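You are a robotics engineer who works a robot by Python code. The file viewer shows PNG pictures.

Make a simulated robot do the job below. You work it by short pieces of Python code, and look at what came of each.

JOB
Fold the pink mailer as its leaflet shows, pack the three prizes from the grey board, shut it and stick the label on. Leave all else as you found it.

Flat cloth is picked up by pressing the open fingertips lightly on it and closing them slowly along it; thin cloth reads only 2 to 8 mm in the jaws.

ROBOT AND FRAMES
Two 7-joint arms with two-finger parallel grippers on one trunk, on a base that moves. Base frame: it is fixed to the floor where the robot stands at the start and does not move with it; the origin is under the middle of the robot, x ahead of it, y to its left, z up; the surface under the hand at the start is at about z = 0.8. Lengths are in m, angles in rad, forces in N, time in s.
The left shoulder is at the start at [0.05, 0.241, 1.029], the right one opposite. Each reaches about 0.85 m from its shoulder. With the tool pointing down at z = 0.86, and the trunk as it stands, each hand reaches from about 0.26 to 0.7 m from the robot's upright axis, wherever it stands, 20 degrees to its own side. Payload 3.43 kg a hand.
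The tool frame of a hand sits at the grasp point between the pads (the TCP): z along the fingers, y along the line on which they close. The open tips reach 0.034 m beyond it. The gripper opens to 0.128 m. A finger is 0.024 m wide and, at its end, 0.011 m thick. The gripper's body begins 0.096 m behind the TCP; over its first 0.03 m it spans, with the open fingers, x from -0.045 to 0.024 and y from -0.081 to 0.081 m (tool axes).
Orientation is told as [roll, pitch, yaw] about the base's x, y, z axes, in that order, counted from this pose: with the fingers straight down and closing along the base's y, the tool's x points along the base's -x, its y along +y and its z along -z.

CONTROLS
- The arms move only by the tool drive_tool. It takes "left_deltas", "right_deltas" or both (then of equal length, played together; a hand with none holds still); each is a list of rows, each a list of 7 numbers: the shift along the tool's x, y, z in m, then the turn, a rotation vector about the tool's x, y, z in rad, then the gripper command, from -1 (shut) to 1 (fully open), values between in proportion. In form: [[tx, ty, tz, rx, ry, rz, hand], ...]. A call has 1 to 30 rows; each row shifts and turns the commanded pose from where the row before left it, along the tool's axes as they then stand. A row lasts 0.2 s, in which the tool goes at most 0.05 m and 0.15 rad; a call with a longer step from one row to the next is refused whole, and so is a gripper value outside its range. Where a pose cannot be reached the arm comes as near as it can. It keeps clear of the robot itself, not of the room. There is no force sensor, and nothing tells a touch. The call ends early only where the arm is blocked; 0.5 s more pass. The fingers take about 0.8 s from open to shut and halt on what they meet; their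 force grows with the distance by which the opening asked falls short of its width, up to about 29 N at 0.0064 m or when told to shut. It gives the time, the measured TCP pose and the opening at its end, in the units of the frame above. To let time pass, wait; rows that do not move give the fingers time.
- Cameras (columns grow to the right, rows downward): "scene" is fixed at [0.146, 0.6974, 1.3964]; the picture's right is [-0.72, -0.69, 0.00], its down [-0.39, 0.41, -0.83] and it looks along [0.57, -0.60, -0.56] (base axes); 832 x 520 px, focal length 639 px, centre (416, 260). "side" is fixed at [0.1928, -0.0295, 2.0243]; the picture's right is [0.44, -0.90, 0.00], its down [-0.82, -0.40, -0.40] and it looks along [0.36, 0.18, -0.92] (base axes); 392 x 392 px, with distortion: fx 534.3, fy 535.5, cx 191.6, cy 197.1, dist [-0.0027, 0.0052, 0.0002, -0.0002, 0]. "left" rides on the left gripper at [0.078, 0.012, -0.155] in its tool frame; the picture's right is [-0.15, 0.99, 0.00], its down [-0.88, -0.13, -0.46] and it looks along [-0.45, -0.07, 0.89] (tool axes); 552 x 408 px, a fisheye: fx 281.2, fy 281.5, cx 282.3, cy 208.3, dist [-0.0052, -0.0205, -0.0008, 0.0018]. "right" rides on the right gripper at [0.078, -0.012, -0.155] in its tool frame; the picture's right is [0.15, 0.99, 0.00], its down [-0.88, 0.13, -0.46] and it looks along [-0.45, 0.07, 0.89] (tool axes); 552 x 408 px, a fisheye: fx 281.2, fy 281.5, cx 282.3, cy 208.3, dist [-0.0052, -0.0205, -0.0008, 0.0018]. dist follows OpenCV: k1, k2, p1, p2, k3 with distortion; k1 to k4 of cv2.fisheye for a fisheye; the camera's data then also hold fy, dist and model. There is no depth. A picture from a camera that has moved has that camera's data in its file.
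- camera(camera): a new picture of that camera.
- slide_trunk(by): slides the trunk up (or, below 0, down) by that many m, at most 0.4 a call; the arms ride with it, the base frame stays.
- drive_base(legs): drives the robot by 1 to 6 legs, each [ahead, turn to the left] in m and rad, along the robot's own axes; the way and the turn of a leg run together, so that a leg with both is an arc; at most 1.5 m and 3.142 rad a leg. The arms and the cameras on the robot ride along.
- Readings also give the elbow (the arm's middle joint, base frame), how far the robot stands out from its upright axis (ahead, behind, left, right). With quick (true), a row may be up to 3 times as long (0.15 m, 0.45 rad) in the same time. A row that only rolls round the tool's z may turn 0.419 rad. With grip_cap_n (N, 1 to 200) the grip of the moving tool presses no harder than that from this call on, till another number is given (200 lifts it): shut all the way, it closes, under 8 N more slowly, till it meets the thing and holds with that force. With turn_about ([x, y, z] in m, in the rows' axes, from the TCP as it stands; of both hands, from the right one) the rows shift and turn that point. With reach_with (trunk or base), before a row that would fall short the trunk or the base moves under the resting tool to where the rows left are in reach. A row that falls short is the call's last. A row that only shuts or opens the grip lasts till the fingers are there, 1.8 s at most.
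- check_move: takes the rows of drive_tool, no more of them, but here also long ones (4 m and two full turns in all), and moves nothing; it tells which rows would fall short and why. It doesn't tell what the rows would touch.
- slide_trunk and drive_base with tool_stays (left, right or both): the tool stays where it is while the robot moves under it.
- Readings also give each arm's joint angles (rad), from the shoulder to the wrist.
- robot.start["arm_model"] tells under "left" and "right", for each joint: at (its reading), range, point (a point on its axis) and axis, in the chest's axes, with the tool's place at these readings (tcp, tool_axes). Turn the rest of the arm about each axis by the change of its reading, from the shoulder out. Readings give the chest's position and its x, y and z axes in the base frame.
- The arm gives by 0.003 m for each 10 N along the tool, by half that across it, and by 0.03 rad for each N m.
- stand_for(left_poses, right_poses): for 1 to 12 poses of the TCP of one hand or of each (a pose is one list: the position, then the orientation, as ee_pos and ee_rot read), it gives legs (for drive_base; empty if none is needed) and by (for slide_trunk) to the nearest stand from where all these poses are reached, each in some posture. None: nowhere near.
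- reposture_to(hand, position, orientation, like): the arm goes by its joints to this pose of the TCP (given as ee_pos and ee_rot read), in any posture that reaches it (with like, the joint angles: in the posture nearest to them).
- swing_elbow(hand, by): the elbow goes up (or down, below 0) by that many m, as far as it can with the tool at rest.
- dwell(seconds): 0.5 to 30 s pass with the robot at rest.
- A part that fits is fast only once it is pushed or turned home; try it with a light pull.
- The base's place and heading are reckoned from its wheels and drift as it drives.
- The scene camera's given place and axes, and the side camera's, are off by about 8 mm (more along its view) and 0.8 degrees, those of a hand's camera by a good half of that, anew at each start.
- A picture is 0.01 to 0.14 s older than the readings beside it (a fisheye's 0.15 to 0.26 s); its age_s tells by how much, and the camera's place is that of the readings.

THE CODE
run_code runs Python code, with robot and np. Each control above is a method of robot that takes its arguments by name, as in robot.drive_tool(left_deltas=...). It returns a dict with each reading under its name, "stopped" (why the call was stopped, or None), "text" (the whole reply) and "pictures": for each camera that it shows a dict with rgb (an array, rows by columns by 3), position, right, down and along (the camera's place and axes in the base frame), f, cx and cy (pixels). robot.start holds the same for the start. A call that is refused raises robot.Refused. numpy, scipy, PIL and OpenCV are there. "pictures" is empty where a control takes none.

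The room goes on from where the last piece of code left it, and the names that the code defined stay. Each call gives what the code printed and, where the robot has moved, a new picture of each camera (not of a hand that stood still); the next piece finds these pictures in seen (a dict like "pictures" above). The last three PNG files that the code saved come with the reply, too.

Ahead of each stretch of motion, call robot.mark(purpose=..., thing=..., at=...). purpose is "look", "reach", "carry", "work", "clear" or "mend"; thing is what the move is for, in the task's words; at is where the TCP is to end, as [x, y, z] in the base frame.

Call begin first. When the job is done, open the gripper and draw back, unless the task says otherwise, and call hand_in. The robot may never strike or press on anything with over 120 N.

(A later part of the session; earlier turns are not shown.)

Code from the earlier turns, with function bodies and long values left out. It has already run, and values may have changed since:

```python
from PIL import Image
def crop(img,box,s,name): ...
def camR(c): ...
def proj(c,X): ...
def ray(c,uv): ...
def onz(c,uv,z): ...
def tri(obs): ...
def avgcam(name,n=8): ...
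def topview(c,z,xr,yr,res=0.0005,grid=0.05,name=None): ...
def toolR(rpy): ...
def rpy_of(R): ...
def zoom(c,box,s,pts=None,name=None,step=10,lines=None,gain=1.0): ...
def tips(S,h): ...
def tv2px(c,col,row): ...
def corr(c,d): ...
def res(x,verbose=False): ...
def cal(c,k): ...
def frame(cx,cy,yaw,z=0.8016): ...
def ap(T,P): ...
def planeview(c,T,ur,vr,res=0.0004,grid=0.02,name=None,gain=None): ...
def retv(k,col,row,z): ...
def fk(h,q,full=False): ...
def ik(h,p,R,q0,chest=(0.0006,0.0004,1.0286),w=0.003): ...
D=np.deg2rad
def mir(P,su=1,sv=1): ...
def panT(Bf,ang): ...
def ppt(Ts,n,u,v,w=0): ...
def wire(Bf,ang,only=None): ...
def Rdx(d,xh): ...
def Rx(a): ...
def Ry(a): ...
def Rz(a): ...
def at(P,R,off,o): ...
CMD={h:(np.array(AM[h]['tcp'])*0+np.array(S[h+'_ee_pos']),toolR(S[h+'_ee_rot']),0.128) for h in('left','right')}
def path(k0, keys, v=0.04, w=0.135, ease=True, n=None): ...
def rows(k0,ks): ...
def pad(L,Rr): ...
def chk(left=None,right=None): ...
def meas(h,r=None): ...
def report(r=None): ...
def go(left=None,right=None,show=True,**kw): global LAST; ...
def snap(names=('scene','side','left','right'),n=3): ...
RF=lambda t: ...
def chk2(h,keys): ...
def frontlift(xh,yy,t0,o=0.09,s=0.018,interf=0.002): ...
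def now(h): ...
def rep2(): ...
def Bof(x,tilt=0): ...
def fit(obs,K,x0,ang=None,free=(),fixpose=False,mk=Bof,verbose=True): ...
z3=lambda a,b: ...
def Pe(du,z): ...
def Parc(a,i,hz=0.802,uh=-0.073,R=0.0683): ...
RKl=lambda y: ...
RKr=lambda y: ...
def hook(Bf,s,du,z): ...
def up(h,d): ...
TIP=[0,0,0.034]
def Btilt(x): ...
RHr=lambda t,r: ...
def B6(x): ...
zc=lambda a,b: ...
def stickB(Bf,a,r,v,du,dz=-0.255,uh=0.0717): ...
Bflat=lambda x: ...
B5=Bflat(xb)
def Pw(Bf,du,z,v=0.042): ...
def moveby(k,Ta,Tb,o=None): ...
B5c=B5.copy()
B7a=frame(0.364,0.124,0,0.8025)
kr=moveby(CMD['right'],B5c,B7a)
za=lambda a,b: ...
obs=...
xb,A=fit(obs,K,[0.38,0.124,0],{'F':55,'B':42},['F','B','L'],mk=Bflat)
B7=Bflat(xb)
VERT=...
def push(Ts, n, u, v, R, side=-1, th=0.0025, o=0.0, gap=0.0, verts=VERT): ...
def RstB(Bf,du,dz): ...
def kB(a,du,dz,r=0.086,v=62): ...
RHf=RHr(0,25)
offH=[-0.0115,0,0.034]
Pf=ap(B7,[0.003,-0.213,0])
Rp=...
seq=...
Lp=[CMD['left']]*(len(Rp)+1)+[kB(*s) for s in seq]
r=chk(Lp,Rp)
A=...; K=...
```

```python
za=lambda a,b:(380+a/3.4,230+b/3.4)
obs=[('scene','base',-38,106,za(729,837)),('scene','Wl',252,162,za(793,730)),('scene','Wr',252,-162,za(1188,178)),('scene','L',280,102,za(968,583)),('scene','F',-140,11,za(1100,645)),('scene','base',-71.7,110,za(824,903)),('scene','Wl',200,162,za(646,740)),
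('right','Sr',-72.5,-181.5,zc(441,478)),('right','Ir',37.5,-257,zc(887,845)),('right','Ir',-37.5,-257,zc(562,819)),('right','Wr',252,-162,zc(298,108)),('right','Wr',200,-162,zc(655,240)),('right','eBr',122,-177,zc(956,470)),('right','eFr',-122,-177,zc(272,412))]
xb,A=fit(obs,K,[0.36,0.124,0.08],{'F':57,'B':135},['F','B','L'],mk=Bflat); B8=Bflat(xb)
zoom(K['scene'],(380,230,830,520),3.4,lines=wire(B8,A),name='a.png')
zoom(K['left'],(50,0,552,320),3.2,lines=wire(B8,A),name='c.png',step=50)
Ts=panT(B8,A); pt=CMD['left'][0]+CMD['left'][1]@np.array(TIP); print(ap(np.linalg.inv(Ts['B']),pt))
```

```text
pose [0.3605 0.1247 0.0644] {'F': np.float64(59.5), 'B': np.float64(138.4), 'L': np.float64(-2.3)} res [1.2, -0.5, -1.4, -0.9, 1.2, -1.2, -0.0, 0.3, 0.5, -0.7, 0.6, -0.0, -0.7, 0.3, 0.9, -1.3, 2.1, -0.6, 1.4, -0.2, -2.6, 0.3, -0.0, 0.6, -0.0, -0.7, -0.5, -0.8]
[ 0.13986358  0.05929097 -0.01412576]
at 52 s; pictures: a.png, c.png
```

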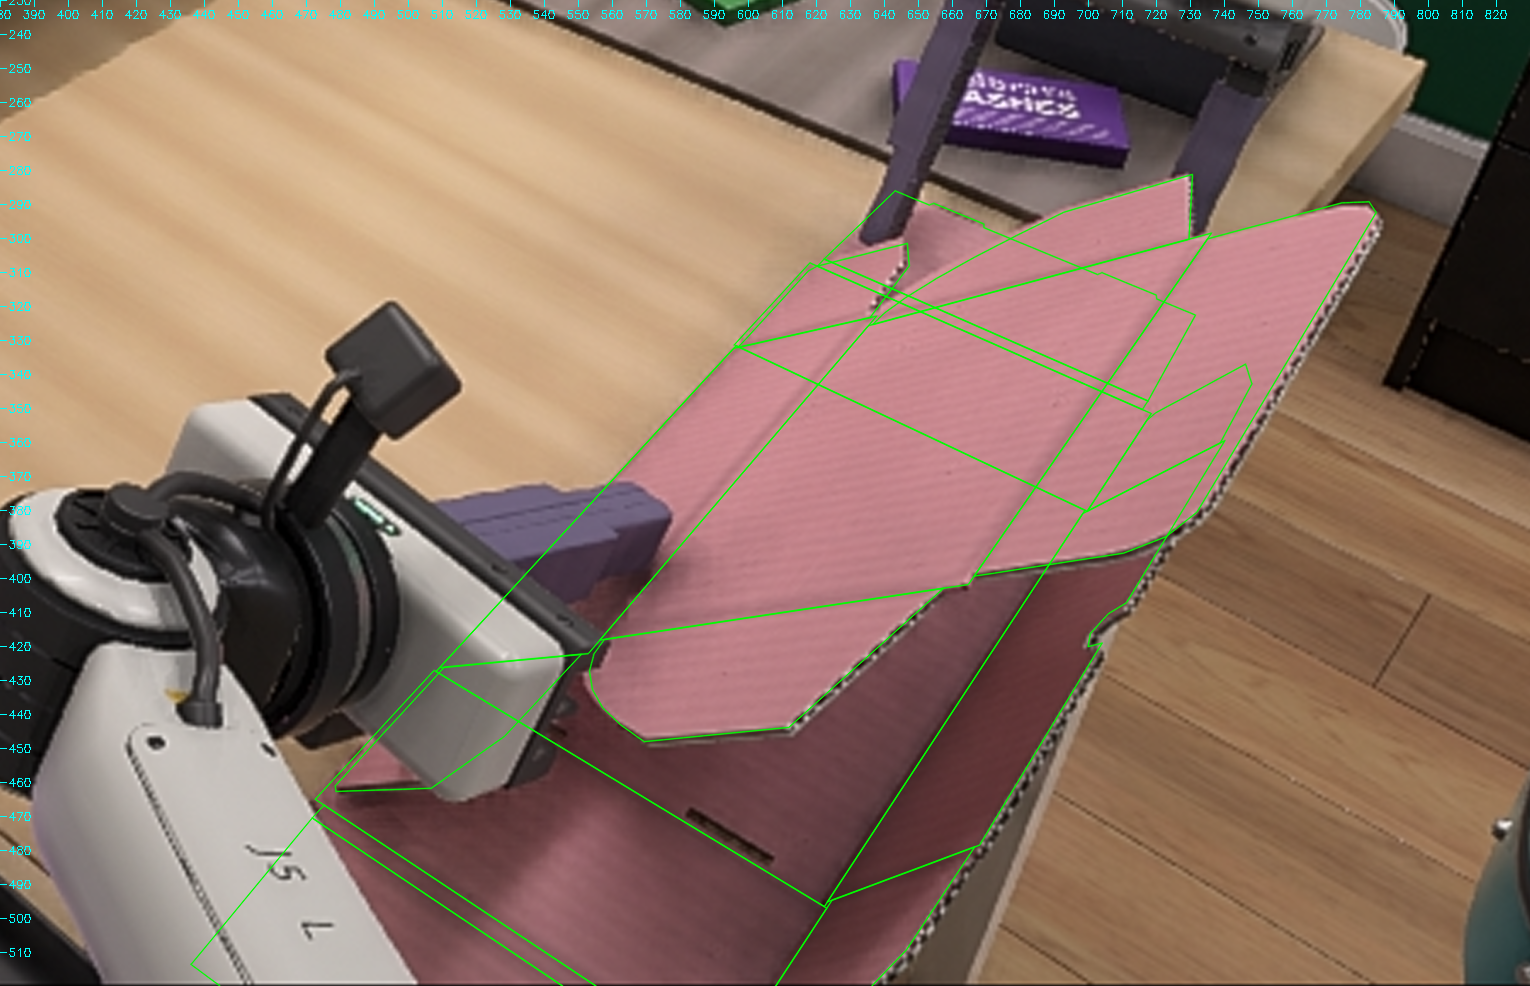

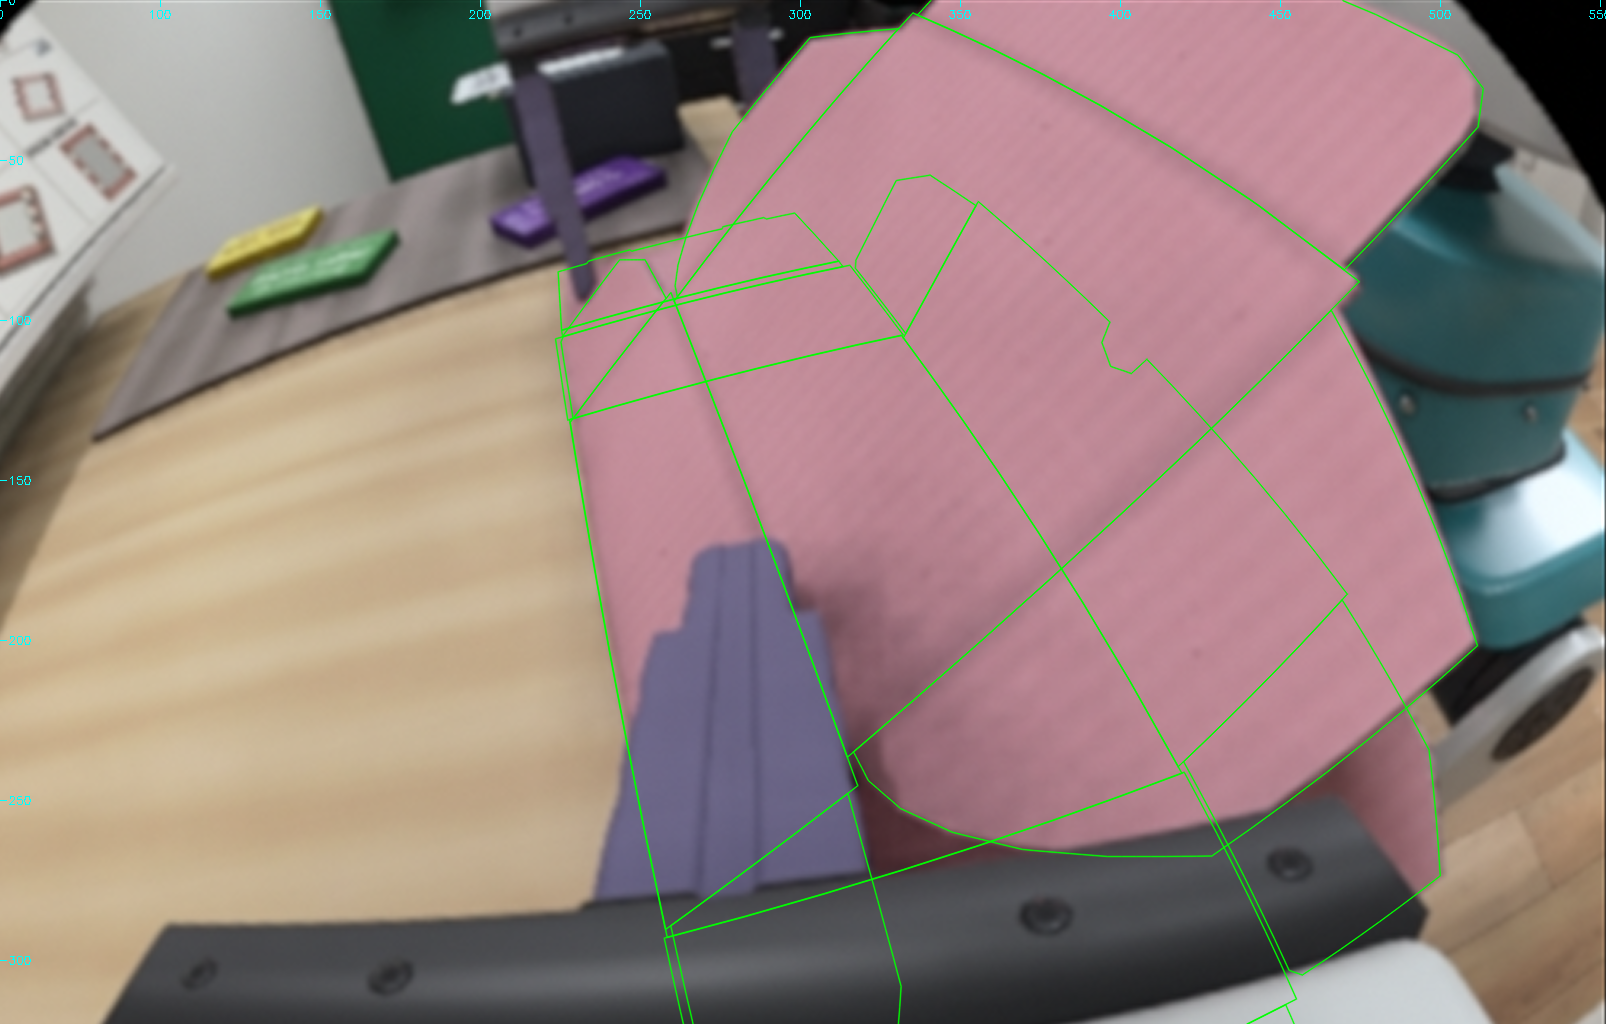

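```python
def kB(a,du,dz,r=0.068,v=60,Bf=None):
    Bf=B8 if Bf is None else Bf
    return push(panT(Bf,{'B':a}),'B',71.7+r*1000,v,RstB(Bf,du,dz))
print(kB(137.5,-0.04,-0.44)[0],CMD['left'][0])
seq=[(142,-.04,-.44),(145,-.04,-.44),(145,-.04,-.44),(138,-.05,-.43),(124,-.09,-.38),(108,-.14,-.33),(92,-.18,-.29),(78,-.2,-.26),(66,-.2,-.255),(60,-.2,-.255)]
Lp=[kB(*s) for s in seq]
r=chk(Lp,None)
if 'every row' in r['text']:
    robot.mark(purpose='work',thing='back wall of the pink mailer',at=[float(a) for a in Lp[-1][0]])
    go(Lp,None)
    K=snap(); A={'F':59,'B':70}
    zoom(K['scene'],(380,130,830,520),3.4,lines=wire(B8,A),name='a.png')
    zoom(K['left'],(50,0,552,320),3.2,lines=wire(B8,A),name='c.png',step=50)
```

```text
[0.3894836  0.21722838 0.87645739] [0.39023641 0.21610579 0.87328989]
10 rows: every row is in reach
>> ["left joints allow a turn about the tool's z of: [1.396, -5.061]"]
left pos [0.4858 0.2251 0.8591] err mm [-0.3 -0.   0.2] rot err deg [-0.01 -0.04 -0.11] open 0.0 q [ 1.39  1.   -1.64  1.21 -0.25  1.45 -1.79]
right pos [ 0.3757 -0.0932  0.8374] err mm [-1.2 -0.1  4.7] rot err deg [ 0.1  -0.16  0.49] open 0.0903 q [ 1.55  0.89 -1.46  2.13 -1.38  1.25 -0.36]
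t 53.9 stopped None chest [-0.0012, -0.0001, 1.0279] base [-0.0007, -0.0022, -0.001]
at 54 s; pictures: scene, left, side, a.png, c.png
```

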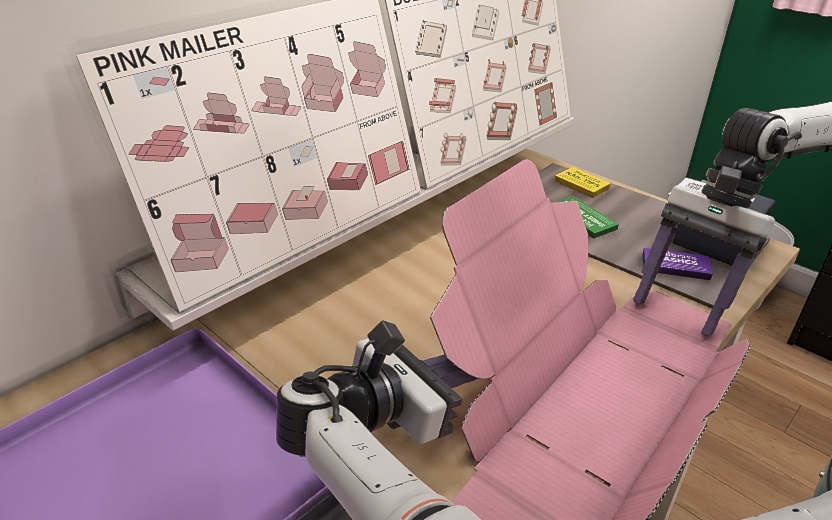

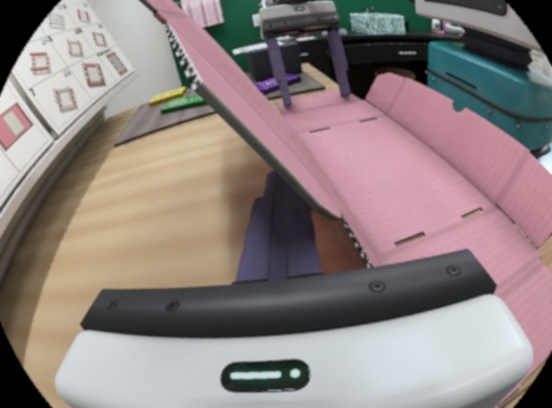

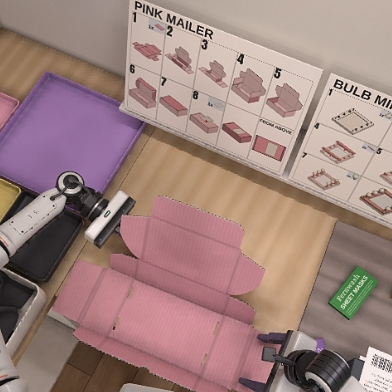

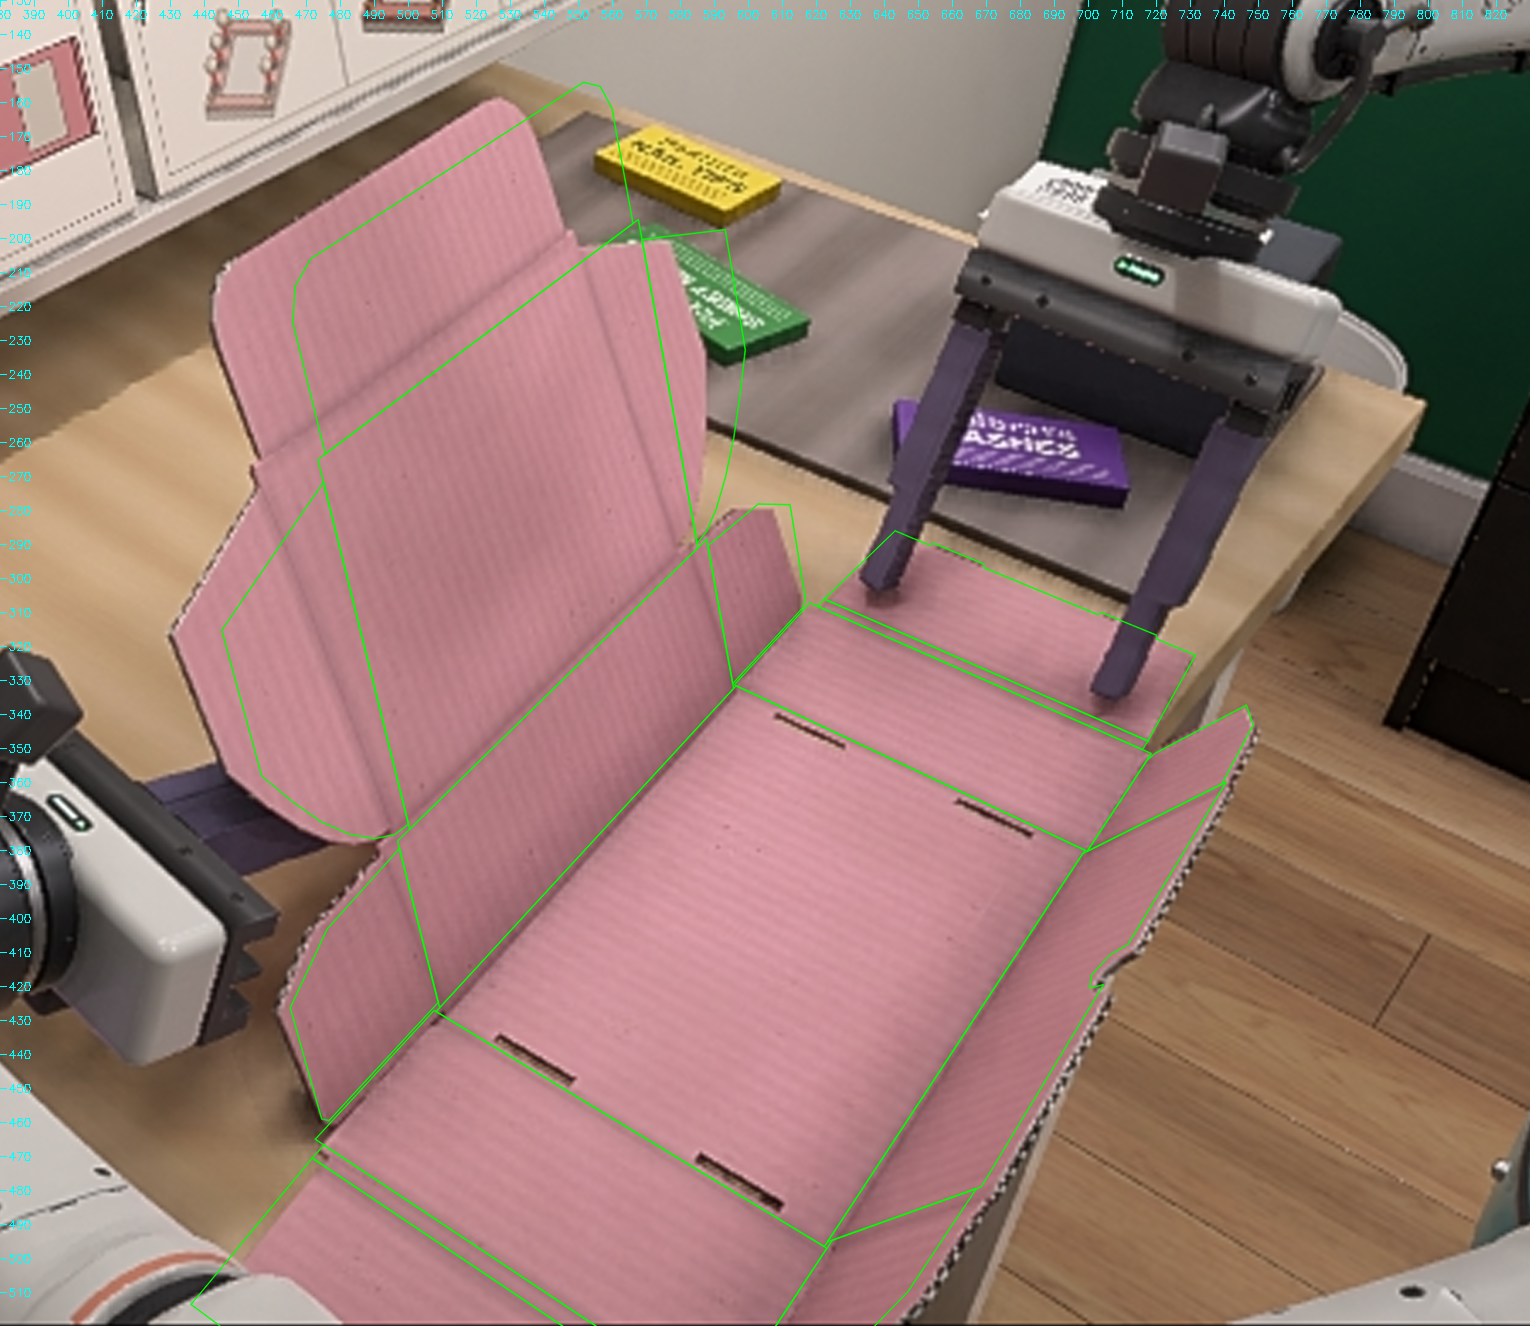

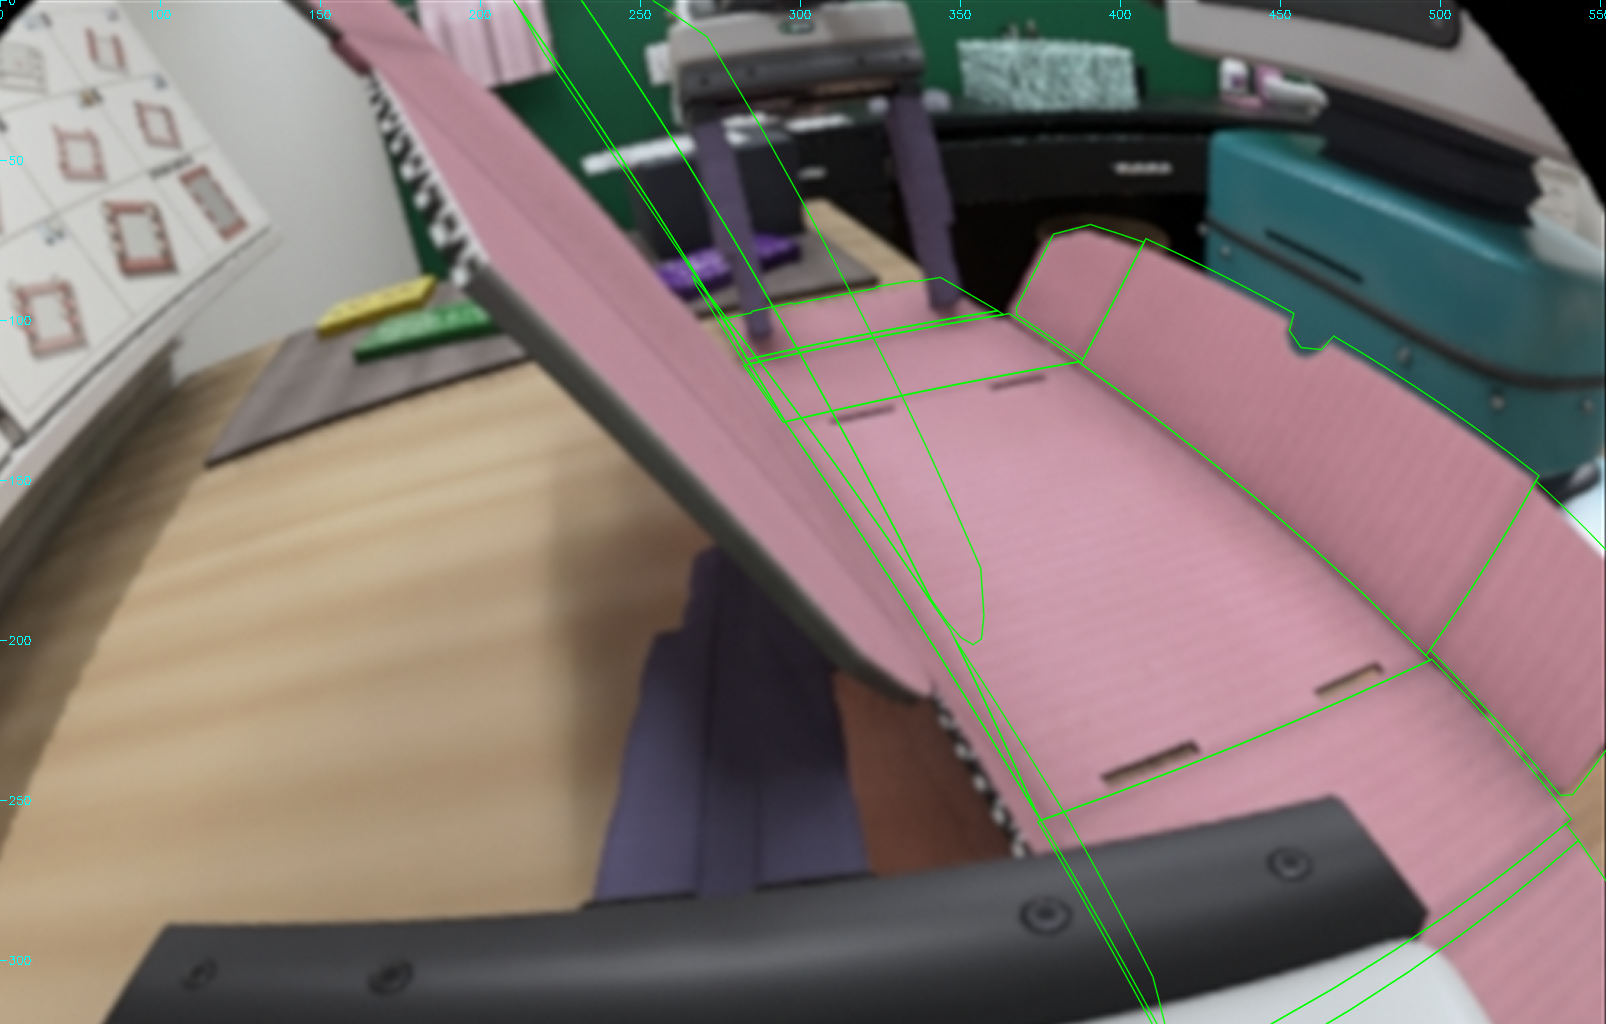

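```python
za=lambda a,b:(380+a/3.4,130+b/3.4)
obs=[('scene','base',38,106,za(534,1060)),('scene','base',-38,106,za(739,1183)),('scene','base',-38,-106,za(994,818)),('scene','base',38,-106,za(809,731)),('scene','Wl',252,162,za(173,636)),('scene','Wr',252,-162,za(668,242)),('scene','L',280,102,za(255,467)),('scene','L',280,-102,za(573,231)),('scene','eBl',122,177,za(281,1010)),('scene','L',142.5,102,za(383,838)),('scene','eFr',-122,-177,za(1248,706)),('left','F',-129.5,0,zc(1304,357))]
xb,A=fit(obs,K,xb,{'F':59,'B':62},['F','B','L'],mk=Bflat); B8=Bflat(xb)
Ts=panT(B8,A); p,R,o=meas('left'); pt=p+R@np.array(TIP); print('gap',(ap(np.linalg.inv(Ts['B']),pt+VERT@R.T)[:,2]*1000).round(1))
Rp=[up('right',[0,0,-0.004])]
seq=[(63,-.2,-.255,.074),(72,-.22,-.255,.08),(84,-.24,-.27,.083),(96,-.24,-.29,.083),(104,-.23,-.31,.083),(107,-.23,-.32,.083)]
Lp=[kB(*s) for s in seq]
r=chk(Lp,Rp)
if 'every row' in r['text']:
    robot.mark(purpose='work',thing='back wall of the pink mailer',at=[float(a) for a in Lp[-1][0]])
    go(Lp,Rp)
    Ka=snap(['scene'])
    LAST=robot.dwell(seconds=22); report()
    K=snap(); A={'F':59,'B':107}
    a=zoom(Ka['scene'],(450,130,830,520),2.2,lines=wire(B8,A)); b=zoom(K['scene'],(450,130,830,520),2.2,lines=wire(B8,A)); Image.fromarray(np.hstack([a,b])).save('a.png')
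```

```text
pose [0.358  0.1258 0.0768] {'F': np.float64(58.1), 'B': np.float64(60.3), 'L': np.float64(3.4)} res [0.3, 0.3, 1.0, 0.0, -0.2, 0.2, -0.7, 0.3, -1.3, -0.1, 0.0, -1.7, 0.2, -0.1, 0.3, -0.9, -1.3, 1.3, 0.7, -2.4, 0.0, 0.2, 0.4, -2.1]
gap [ -9.3 -27.9 -22.  -40.6  -5.7 -36.2 -18.4 -48.9]
6 rows: every row is in reach
>> ["left joints allow a turn about the tool's z of: [1.396, -4.887]", "right joints allow a turn about the tool's z of: [3.316, -2.618]"]
left pos [0.4185 0.2216 0.8973] err mm [-2.  -0.5  0.1] rot err deg [ 0.04 -0.46  0.31] open 0.0 q [ 1.47  1.24 -1.61  1.59 -0.34  1.34 -1.64]
right pos [ 0.3757 -0.0932  0.8372] err mm [-1.2 -0.1  8.5] rot err deg [ 0.21 -0.15  0.49] open 0.0903 q [ 1.55  0.89 -1.46  2.12 -1.38  1.24 -0.36]
t 55.4 stopped None chest [-0.0016, 0.0, 1.0279] base [-0.0007, -0.0022, -0.001]
left pos [0.4187 0.2218 0.8974] err mm [-1.8 -0.3  0.2] rot err deg [-0.17 -0.34  0.15] open 0.0 q [ 1.47  1.23 -1.61  1.59 -0.34  1.35 -1.64]
right pos [ 0.3759 -0.0931  0.8372] err mm [-1.   0.   8.5] rot err deg [ 0.27 -0.1   0.4 ] open 0.0903 q [ 1.55  0.89 -1.46  2.12 -1.38  1.24 -0.36]
t 77.4 stopped None chest [-0.0016, 0.0, 1.0279] base [-0.0007, -0.0022, -0.001]
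at 77 s; pictures: scene, left, side, a.png
```

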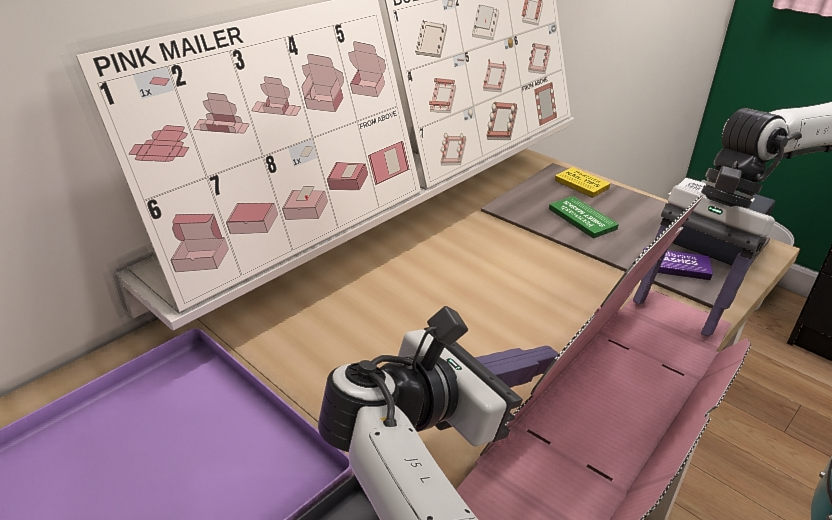

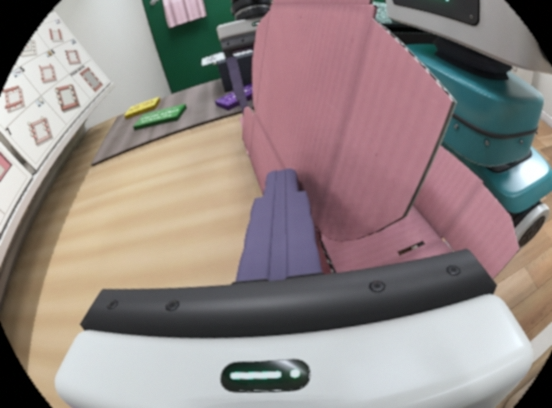

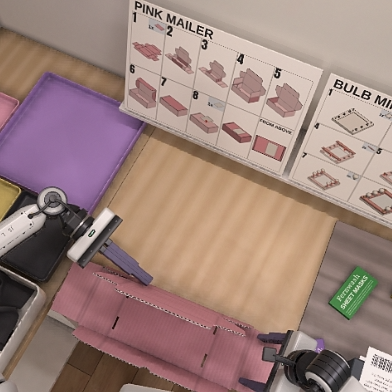

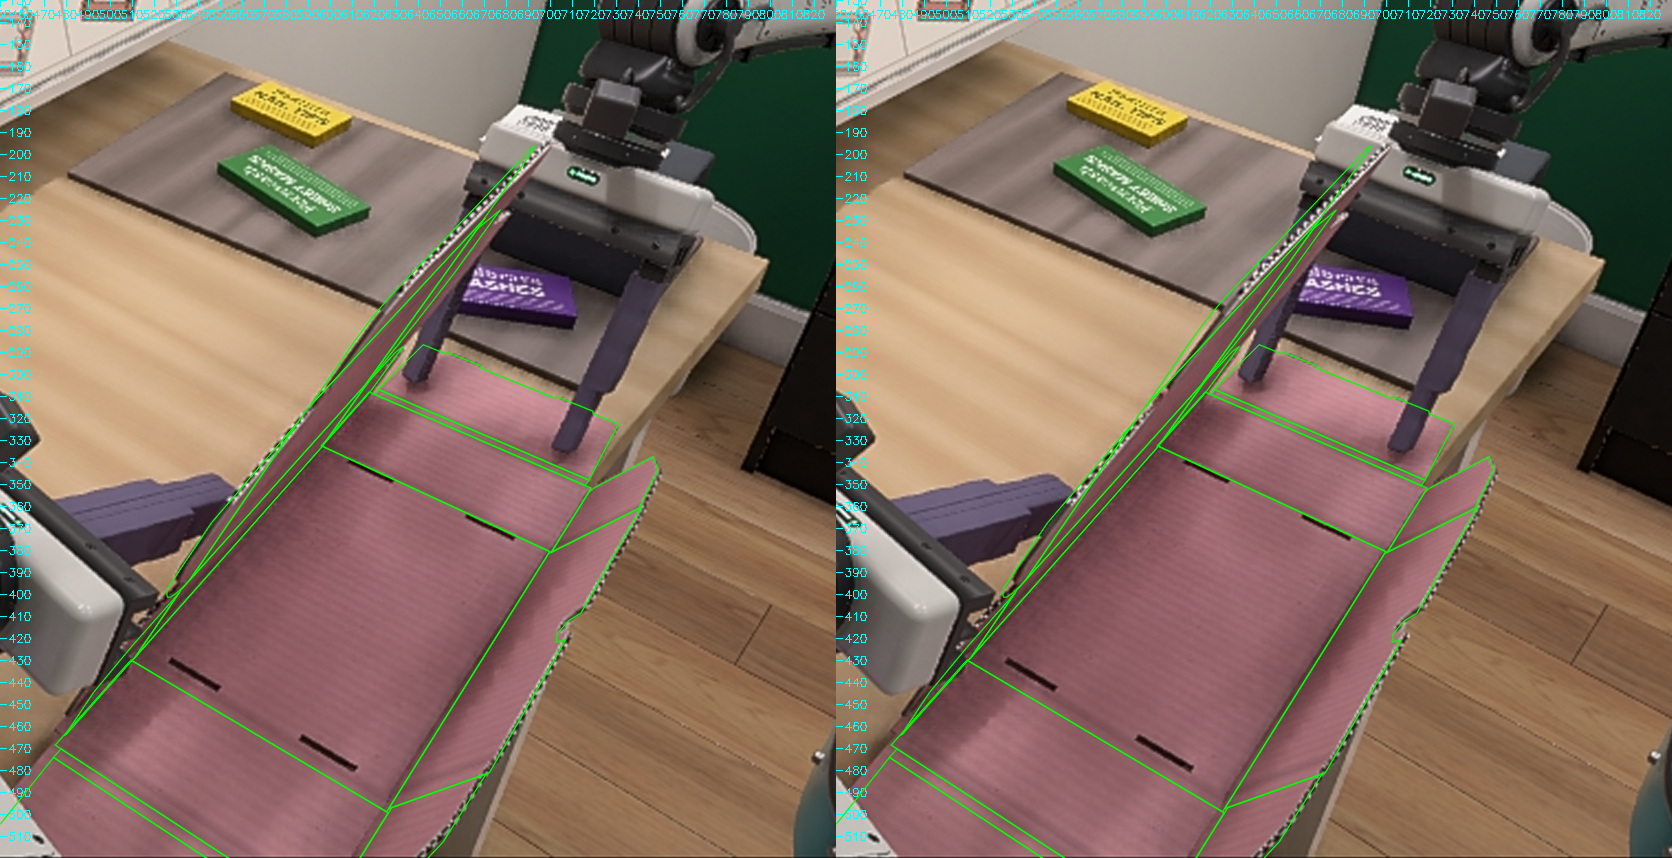

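```python
seq=[(102,-.23,-.31,.083),(91,-.24,-.28,.083),(79,-.23,-.26,.082),(68,-.21,-.255,.08),(60,-.2,-.255,.078),(57,-.2,-.255,.078)]
Lp=[kB(*s) for s in seq]
go(Lp,None)
K=snap(); A={'F':59,'B':70}
zoom(K['scene'],(380,130,830,520),3.4,lines=wire(B8,A),name='a.png')
zoom(K['left'],(50,0,552,320),3.2,lines=wire(B8,A),name='c.png',step=50)
```

```text
>> ["left joints allow a turn about the tool's z of: [1.396, -5.061]"]
left pos [0.488  0.2283 0.8615] err mm [-2.8 -0.1 -2.6] rot err deg [-0.13 -0.1  -0.14] open 0.0 q [ 1.36  1.   -1.6   1.18 -0.27  1.46 -1.78]
right pos [ 0.3759 -0.0931  0.8372] err mm [-1.   0.   8.5] rot err deg [ 0.27 -0.1   0.4 ] open 0.0903 q [ 1.54  0.89 -1.46  2.12 -1.39  1.24 -0.36]
t 79.1 stopped None chest [-0.0017, 0.0003, 1.0313] base [-0.0007, -0.0022, -0.001]
at 79 s; pictures: scene, left, side, a.png, c.png
```

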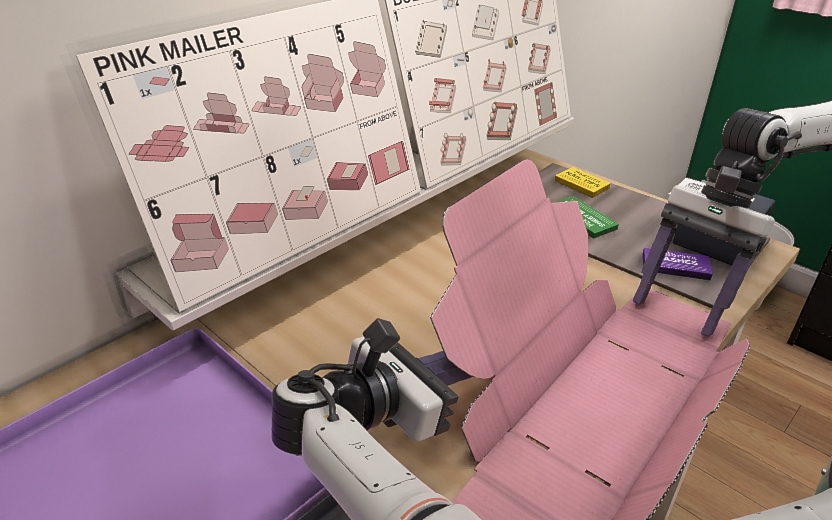

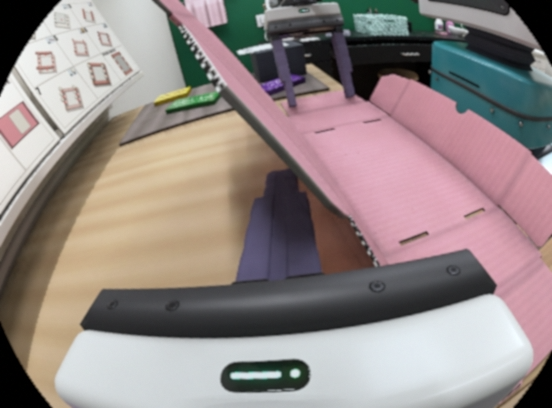

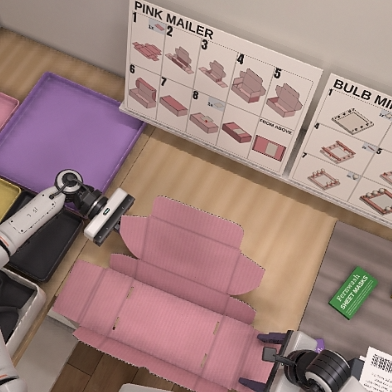

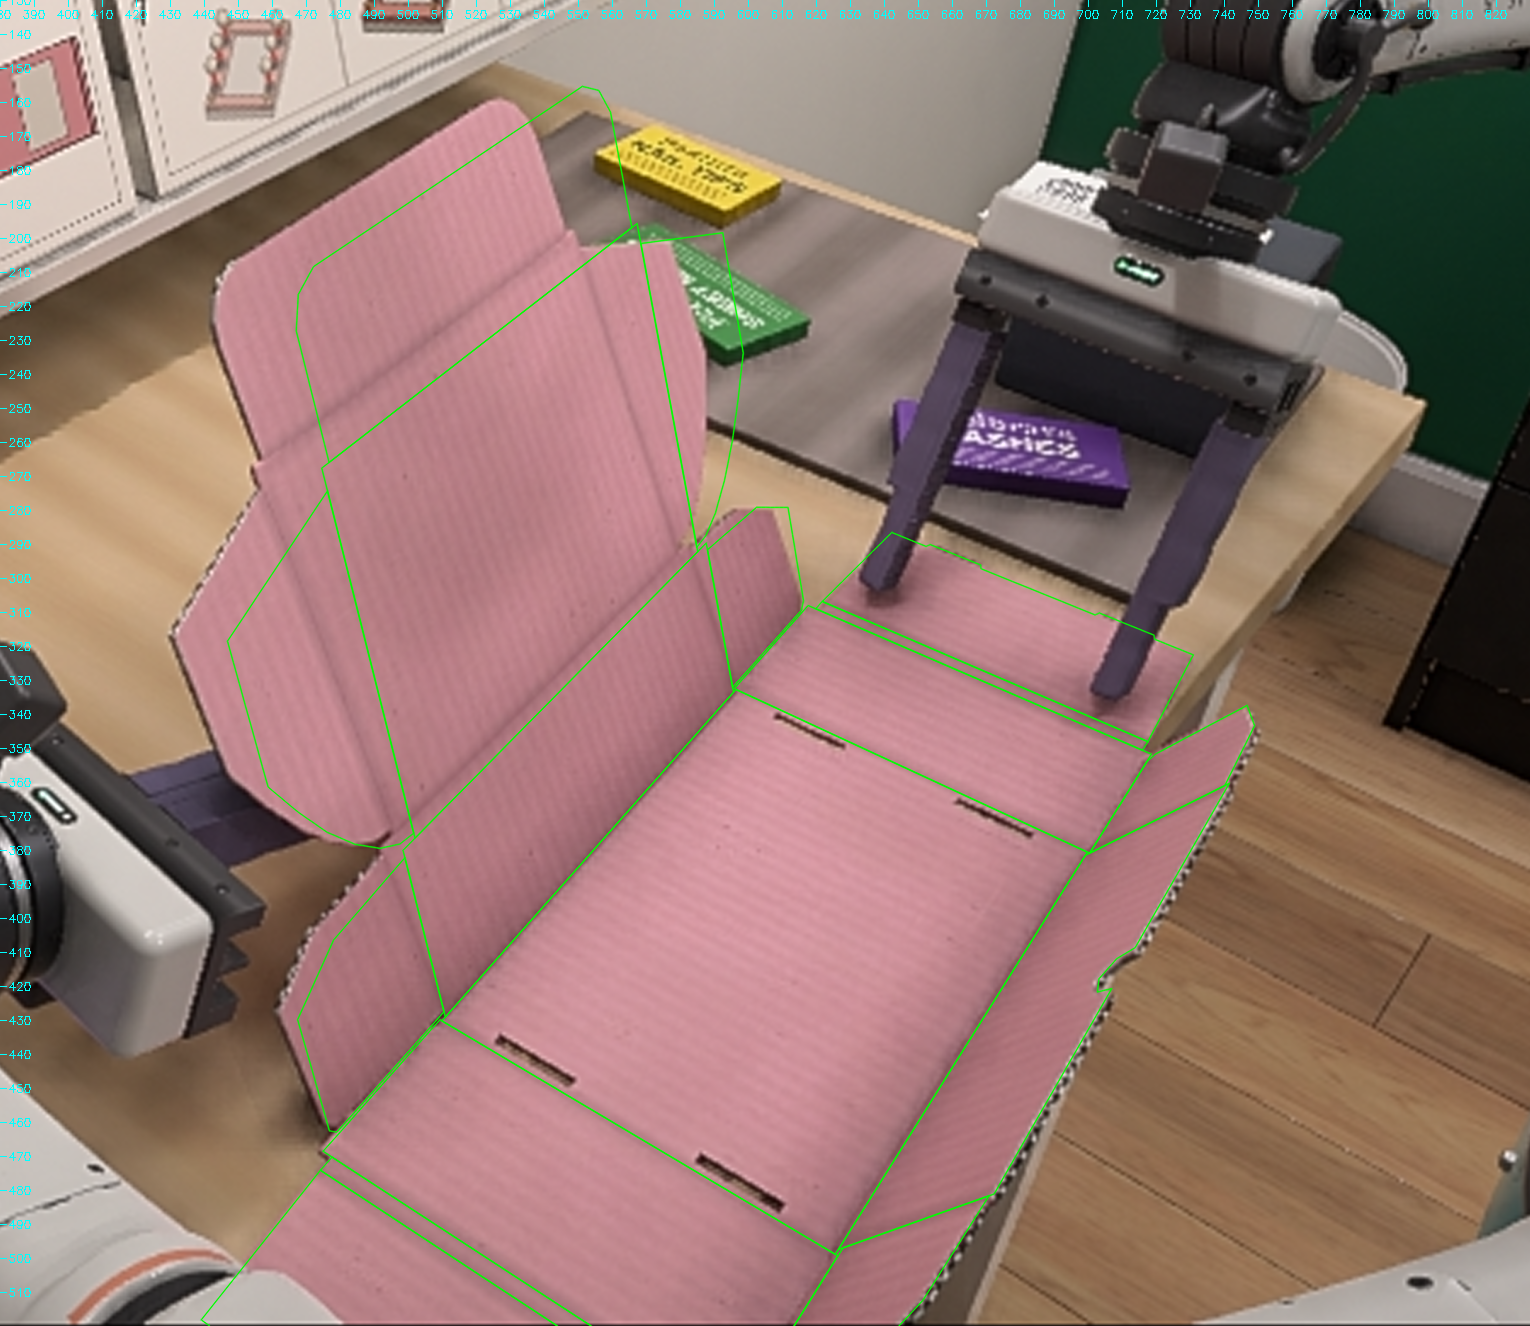

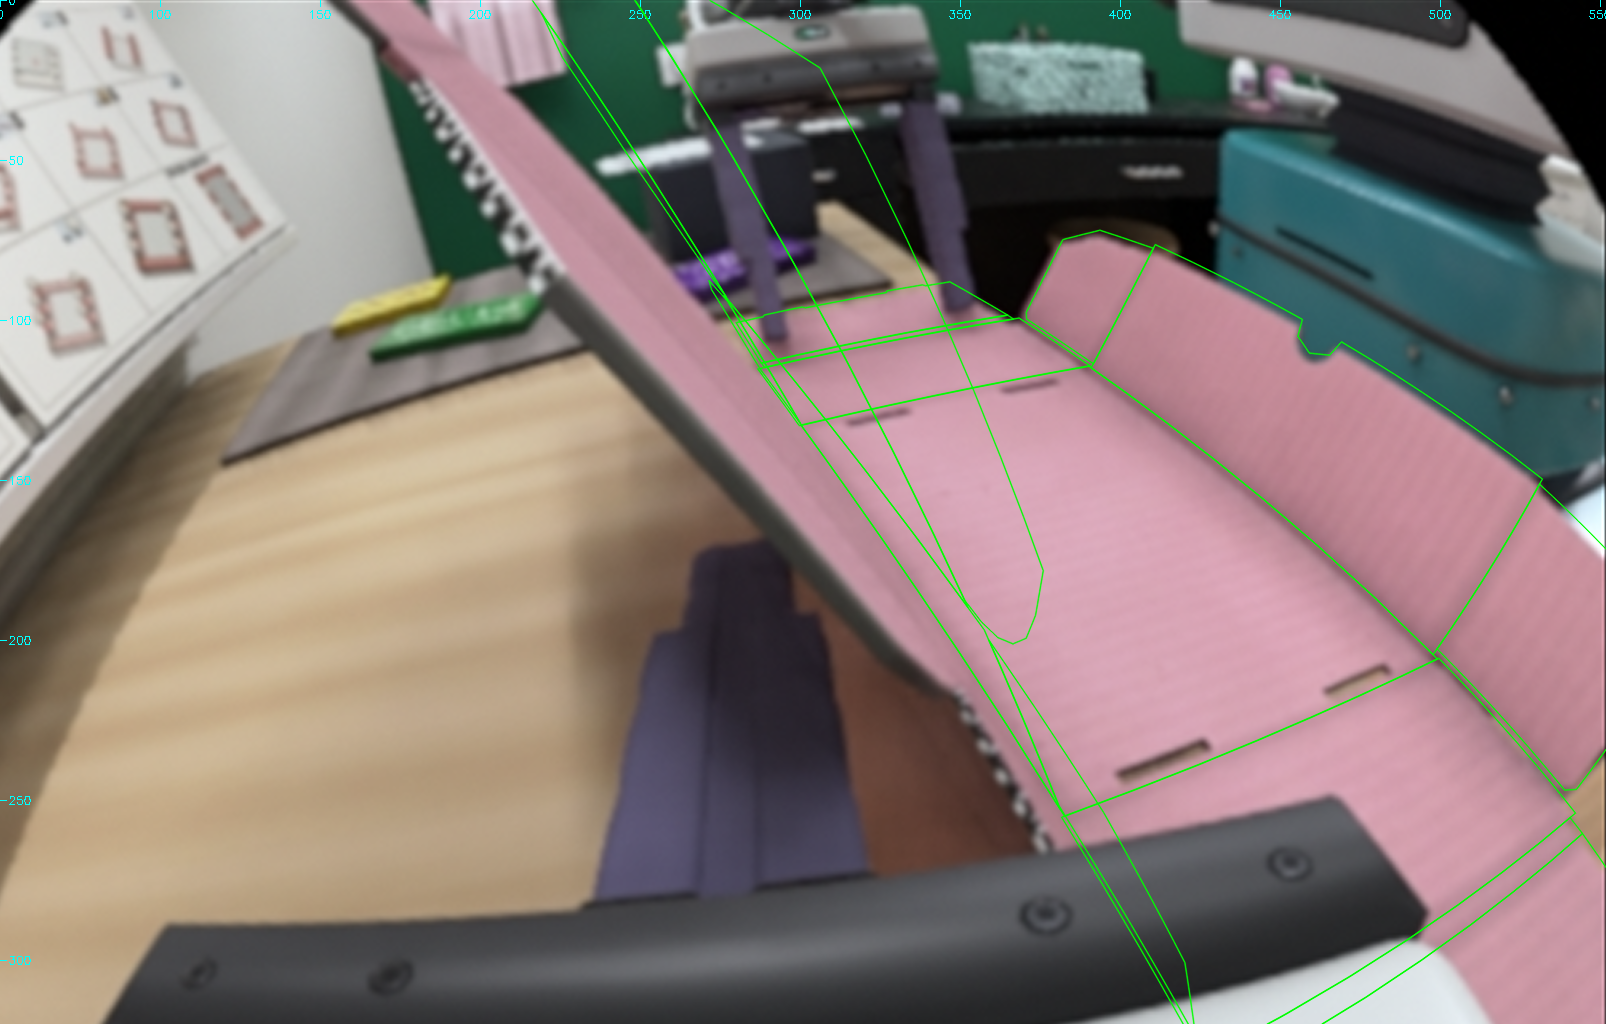

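```python
def RgB(Bf,lean=4,inc=20): return Bf[:3,:3]@Ry(lean)@Rdx([0,-np.cos(D(inc)),-np.sin(D(inc))],[0,0,1])
Rg=RgB(B8)
print(Rg.round(2))
Rmid=RstB(B8,-0.05,-0.32)
k1=at(ap(B8,[0.135,0.13,0.072]),RstB(B8,-0.12,-0.29),TIP,0.0)
k2=at(ap(B8,[0.112,0.172,0.08]),Rmid,TIP,0.0)
k3=at(ap(B8,[0.084,0.170,0.076]),Rg,TIP,0.11)
k4=at(ap(B8,[0.0755,0.066,0.030]),Rg,TIP,0.11)
Lp=path(CMD['left'],[k1,k2],v=0.04,ease=False)
Lp[-1]=Lp[-1][:2]+(0.06,)
Lp+=[at(ap(B8,[0.098,0.176,0.08]),Rg,TIP,0.11),k3,at(ap(B8,[0.080,0.160,0.071]),Rg,TIP,0.11)]
Lp+=path(Lp[-1],[k4],v=0.035)
r=chk(Lp,None)
if 'every row' in r['text']:
    robot.mark(purpose='reach',thing='back wall of the pink mailer',at=[float(a) for a in Lp[-1][0]])
    go(Lp,None)
    K=snap(); A={'F':58,'B':61,'L':2}
    zoom(K['scene'],(380,230,830,520),3.4,tips(LAST,'left'),lines=wire(B8,A),name='a.png')
    zoom(K['left'],(50,0,552,320),3.2,lines=wire(B8,A),name='c.png',step=50)
```

```text
[[ 0.09 -0.99  0.05]
 [-0.34 -0.08 -0.94]
 [ 0.94  0.07 -0.34]]
11 rows: every row is in reach
>> ["left joints allow a turn about the tool's z of: [1.396, -4.887]"]
left pos [0.4254 0.2289 0.8439] err mm [-1.2 -0.4 -0.2] rot err deg [-0.32 -0.12 -0.02] open 0.1101 q [ 1.35  1.33 -1.65  1.69 -0.33  1.08 -1.65]
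right pos [ 0.3759 -0.0931  0.8372] err mm [-1.   0.   8.5] rot err deg [ 0.27 -0.1   0.4 ] open 0.0903 q [ 1.54  0.89 -1.46  2.12 -1.39  1.24 -0.36]
t 82.5 stopped None chest [-0.0017, 0.0003, 1.0309] base [-0.0007, -0.0022, -0.001]
at 82 s; pictures: scene, left, side, a.png, c.png
```

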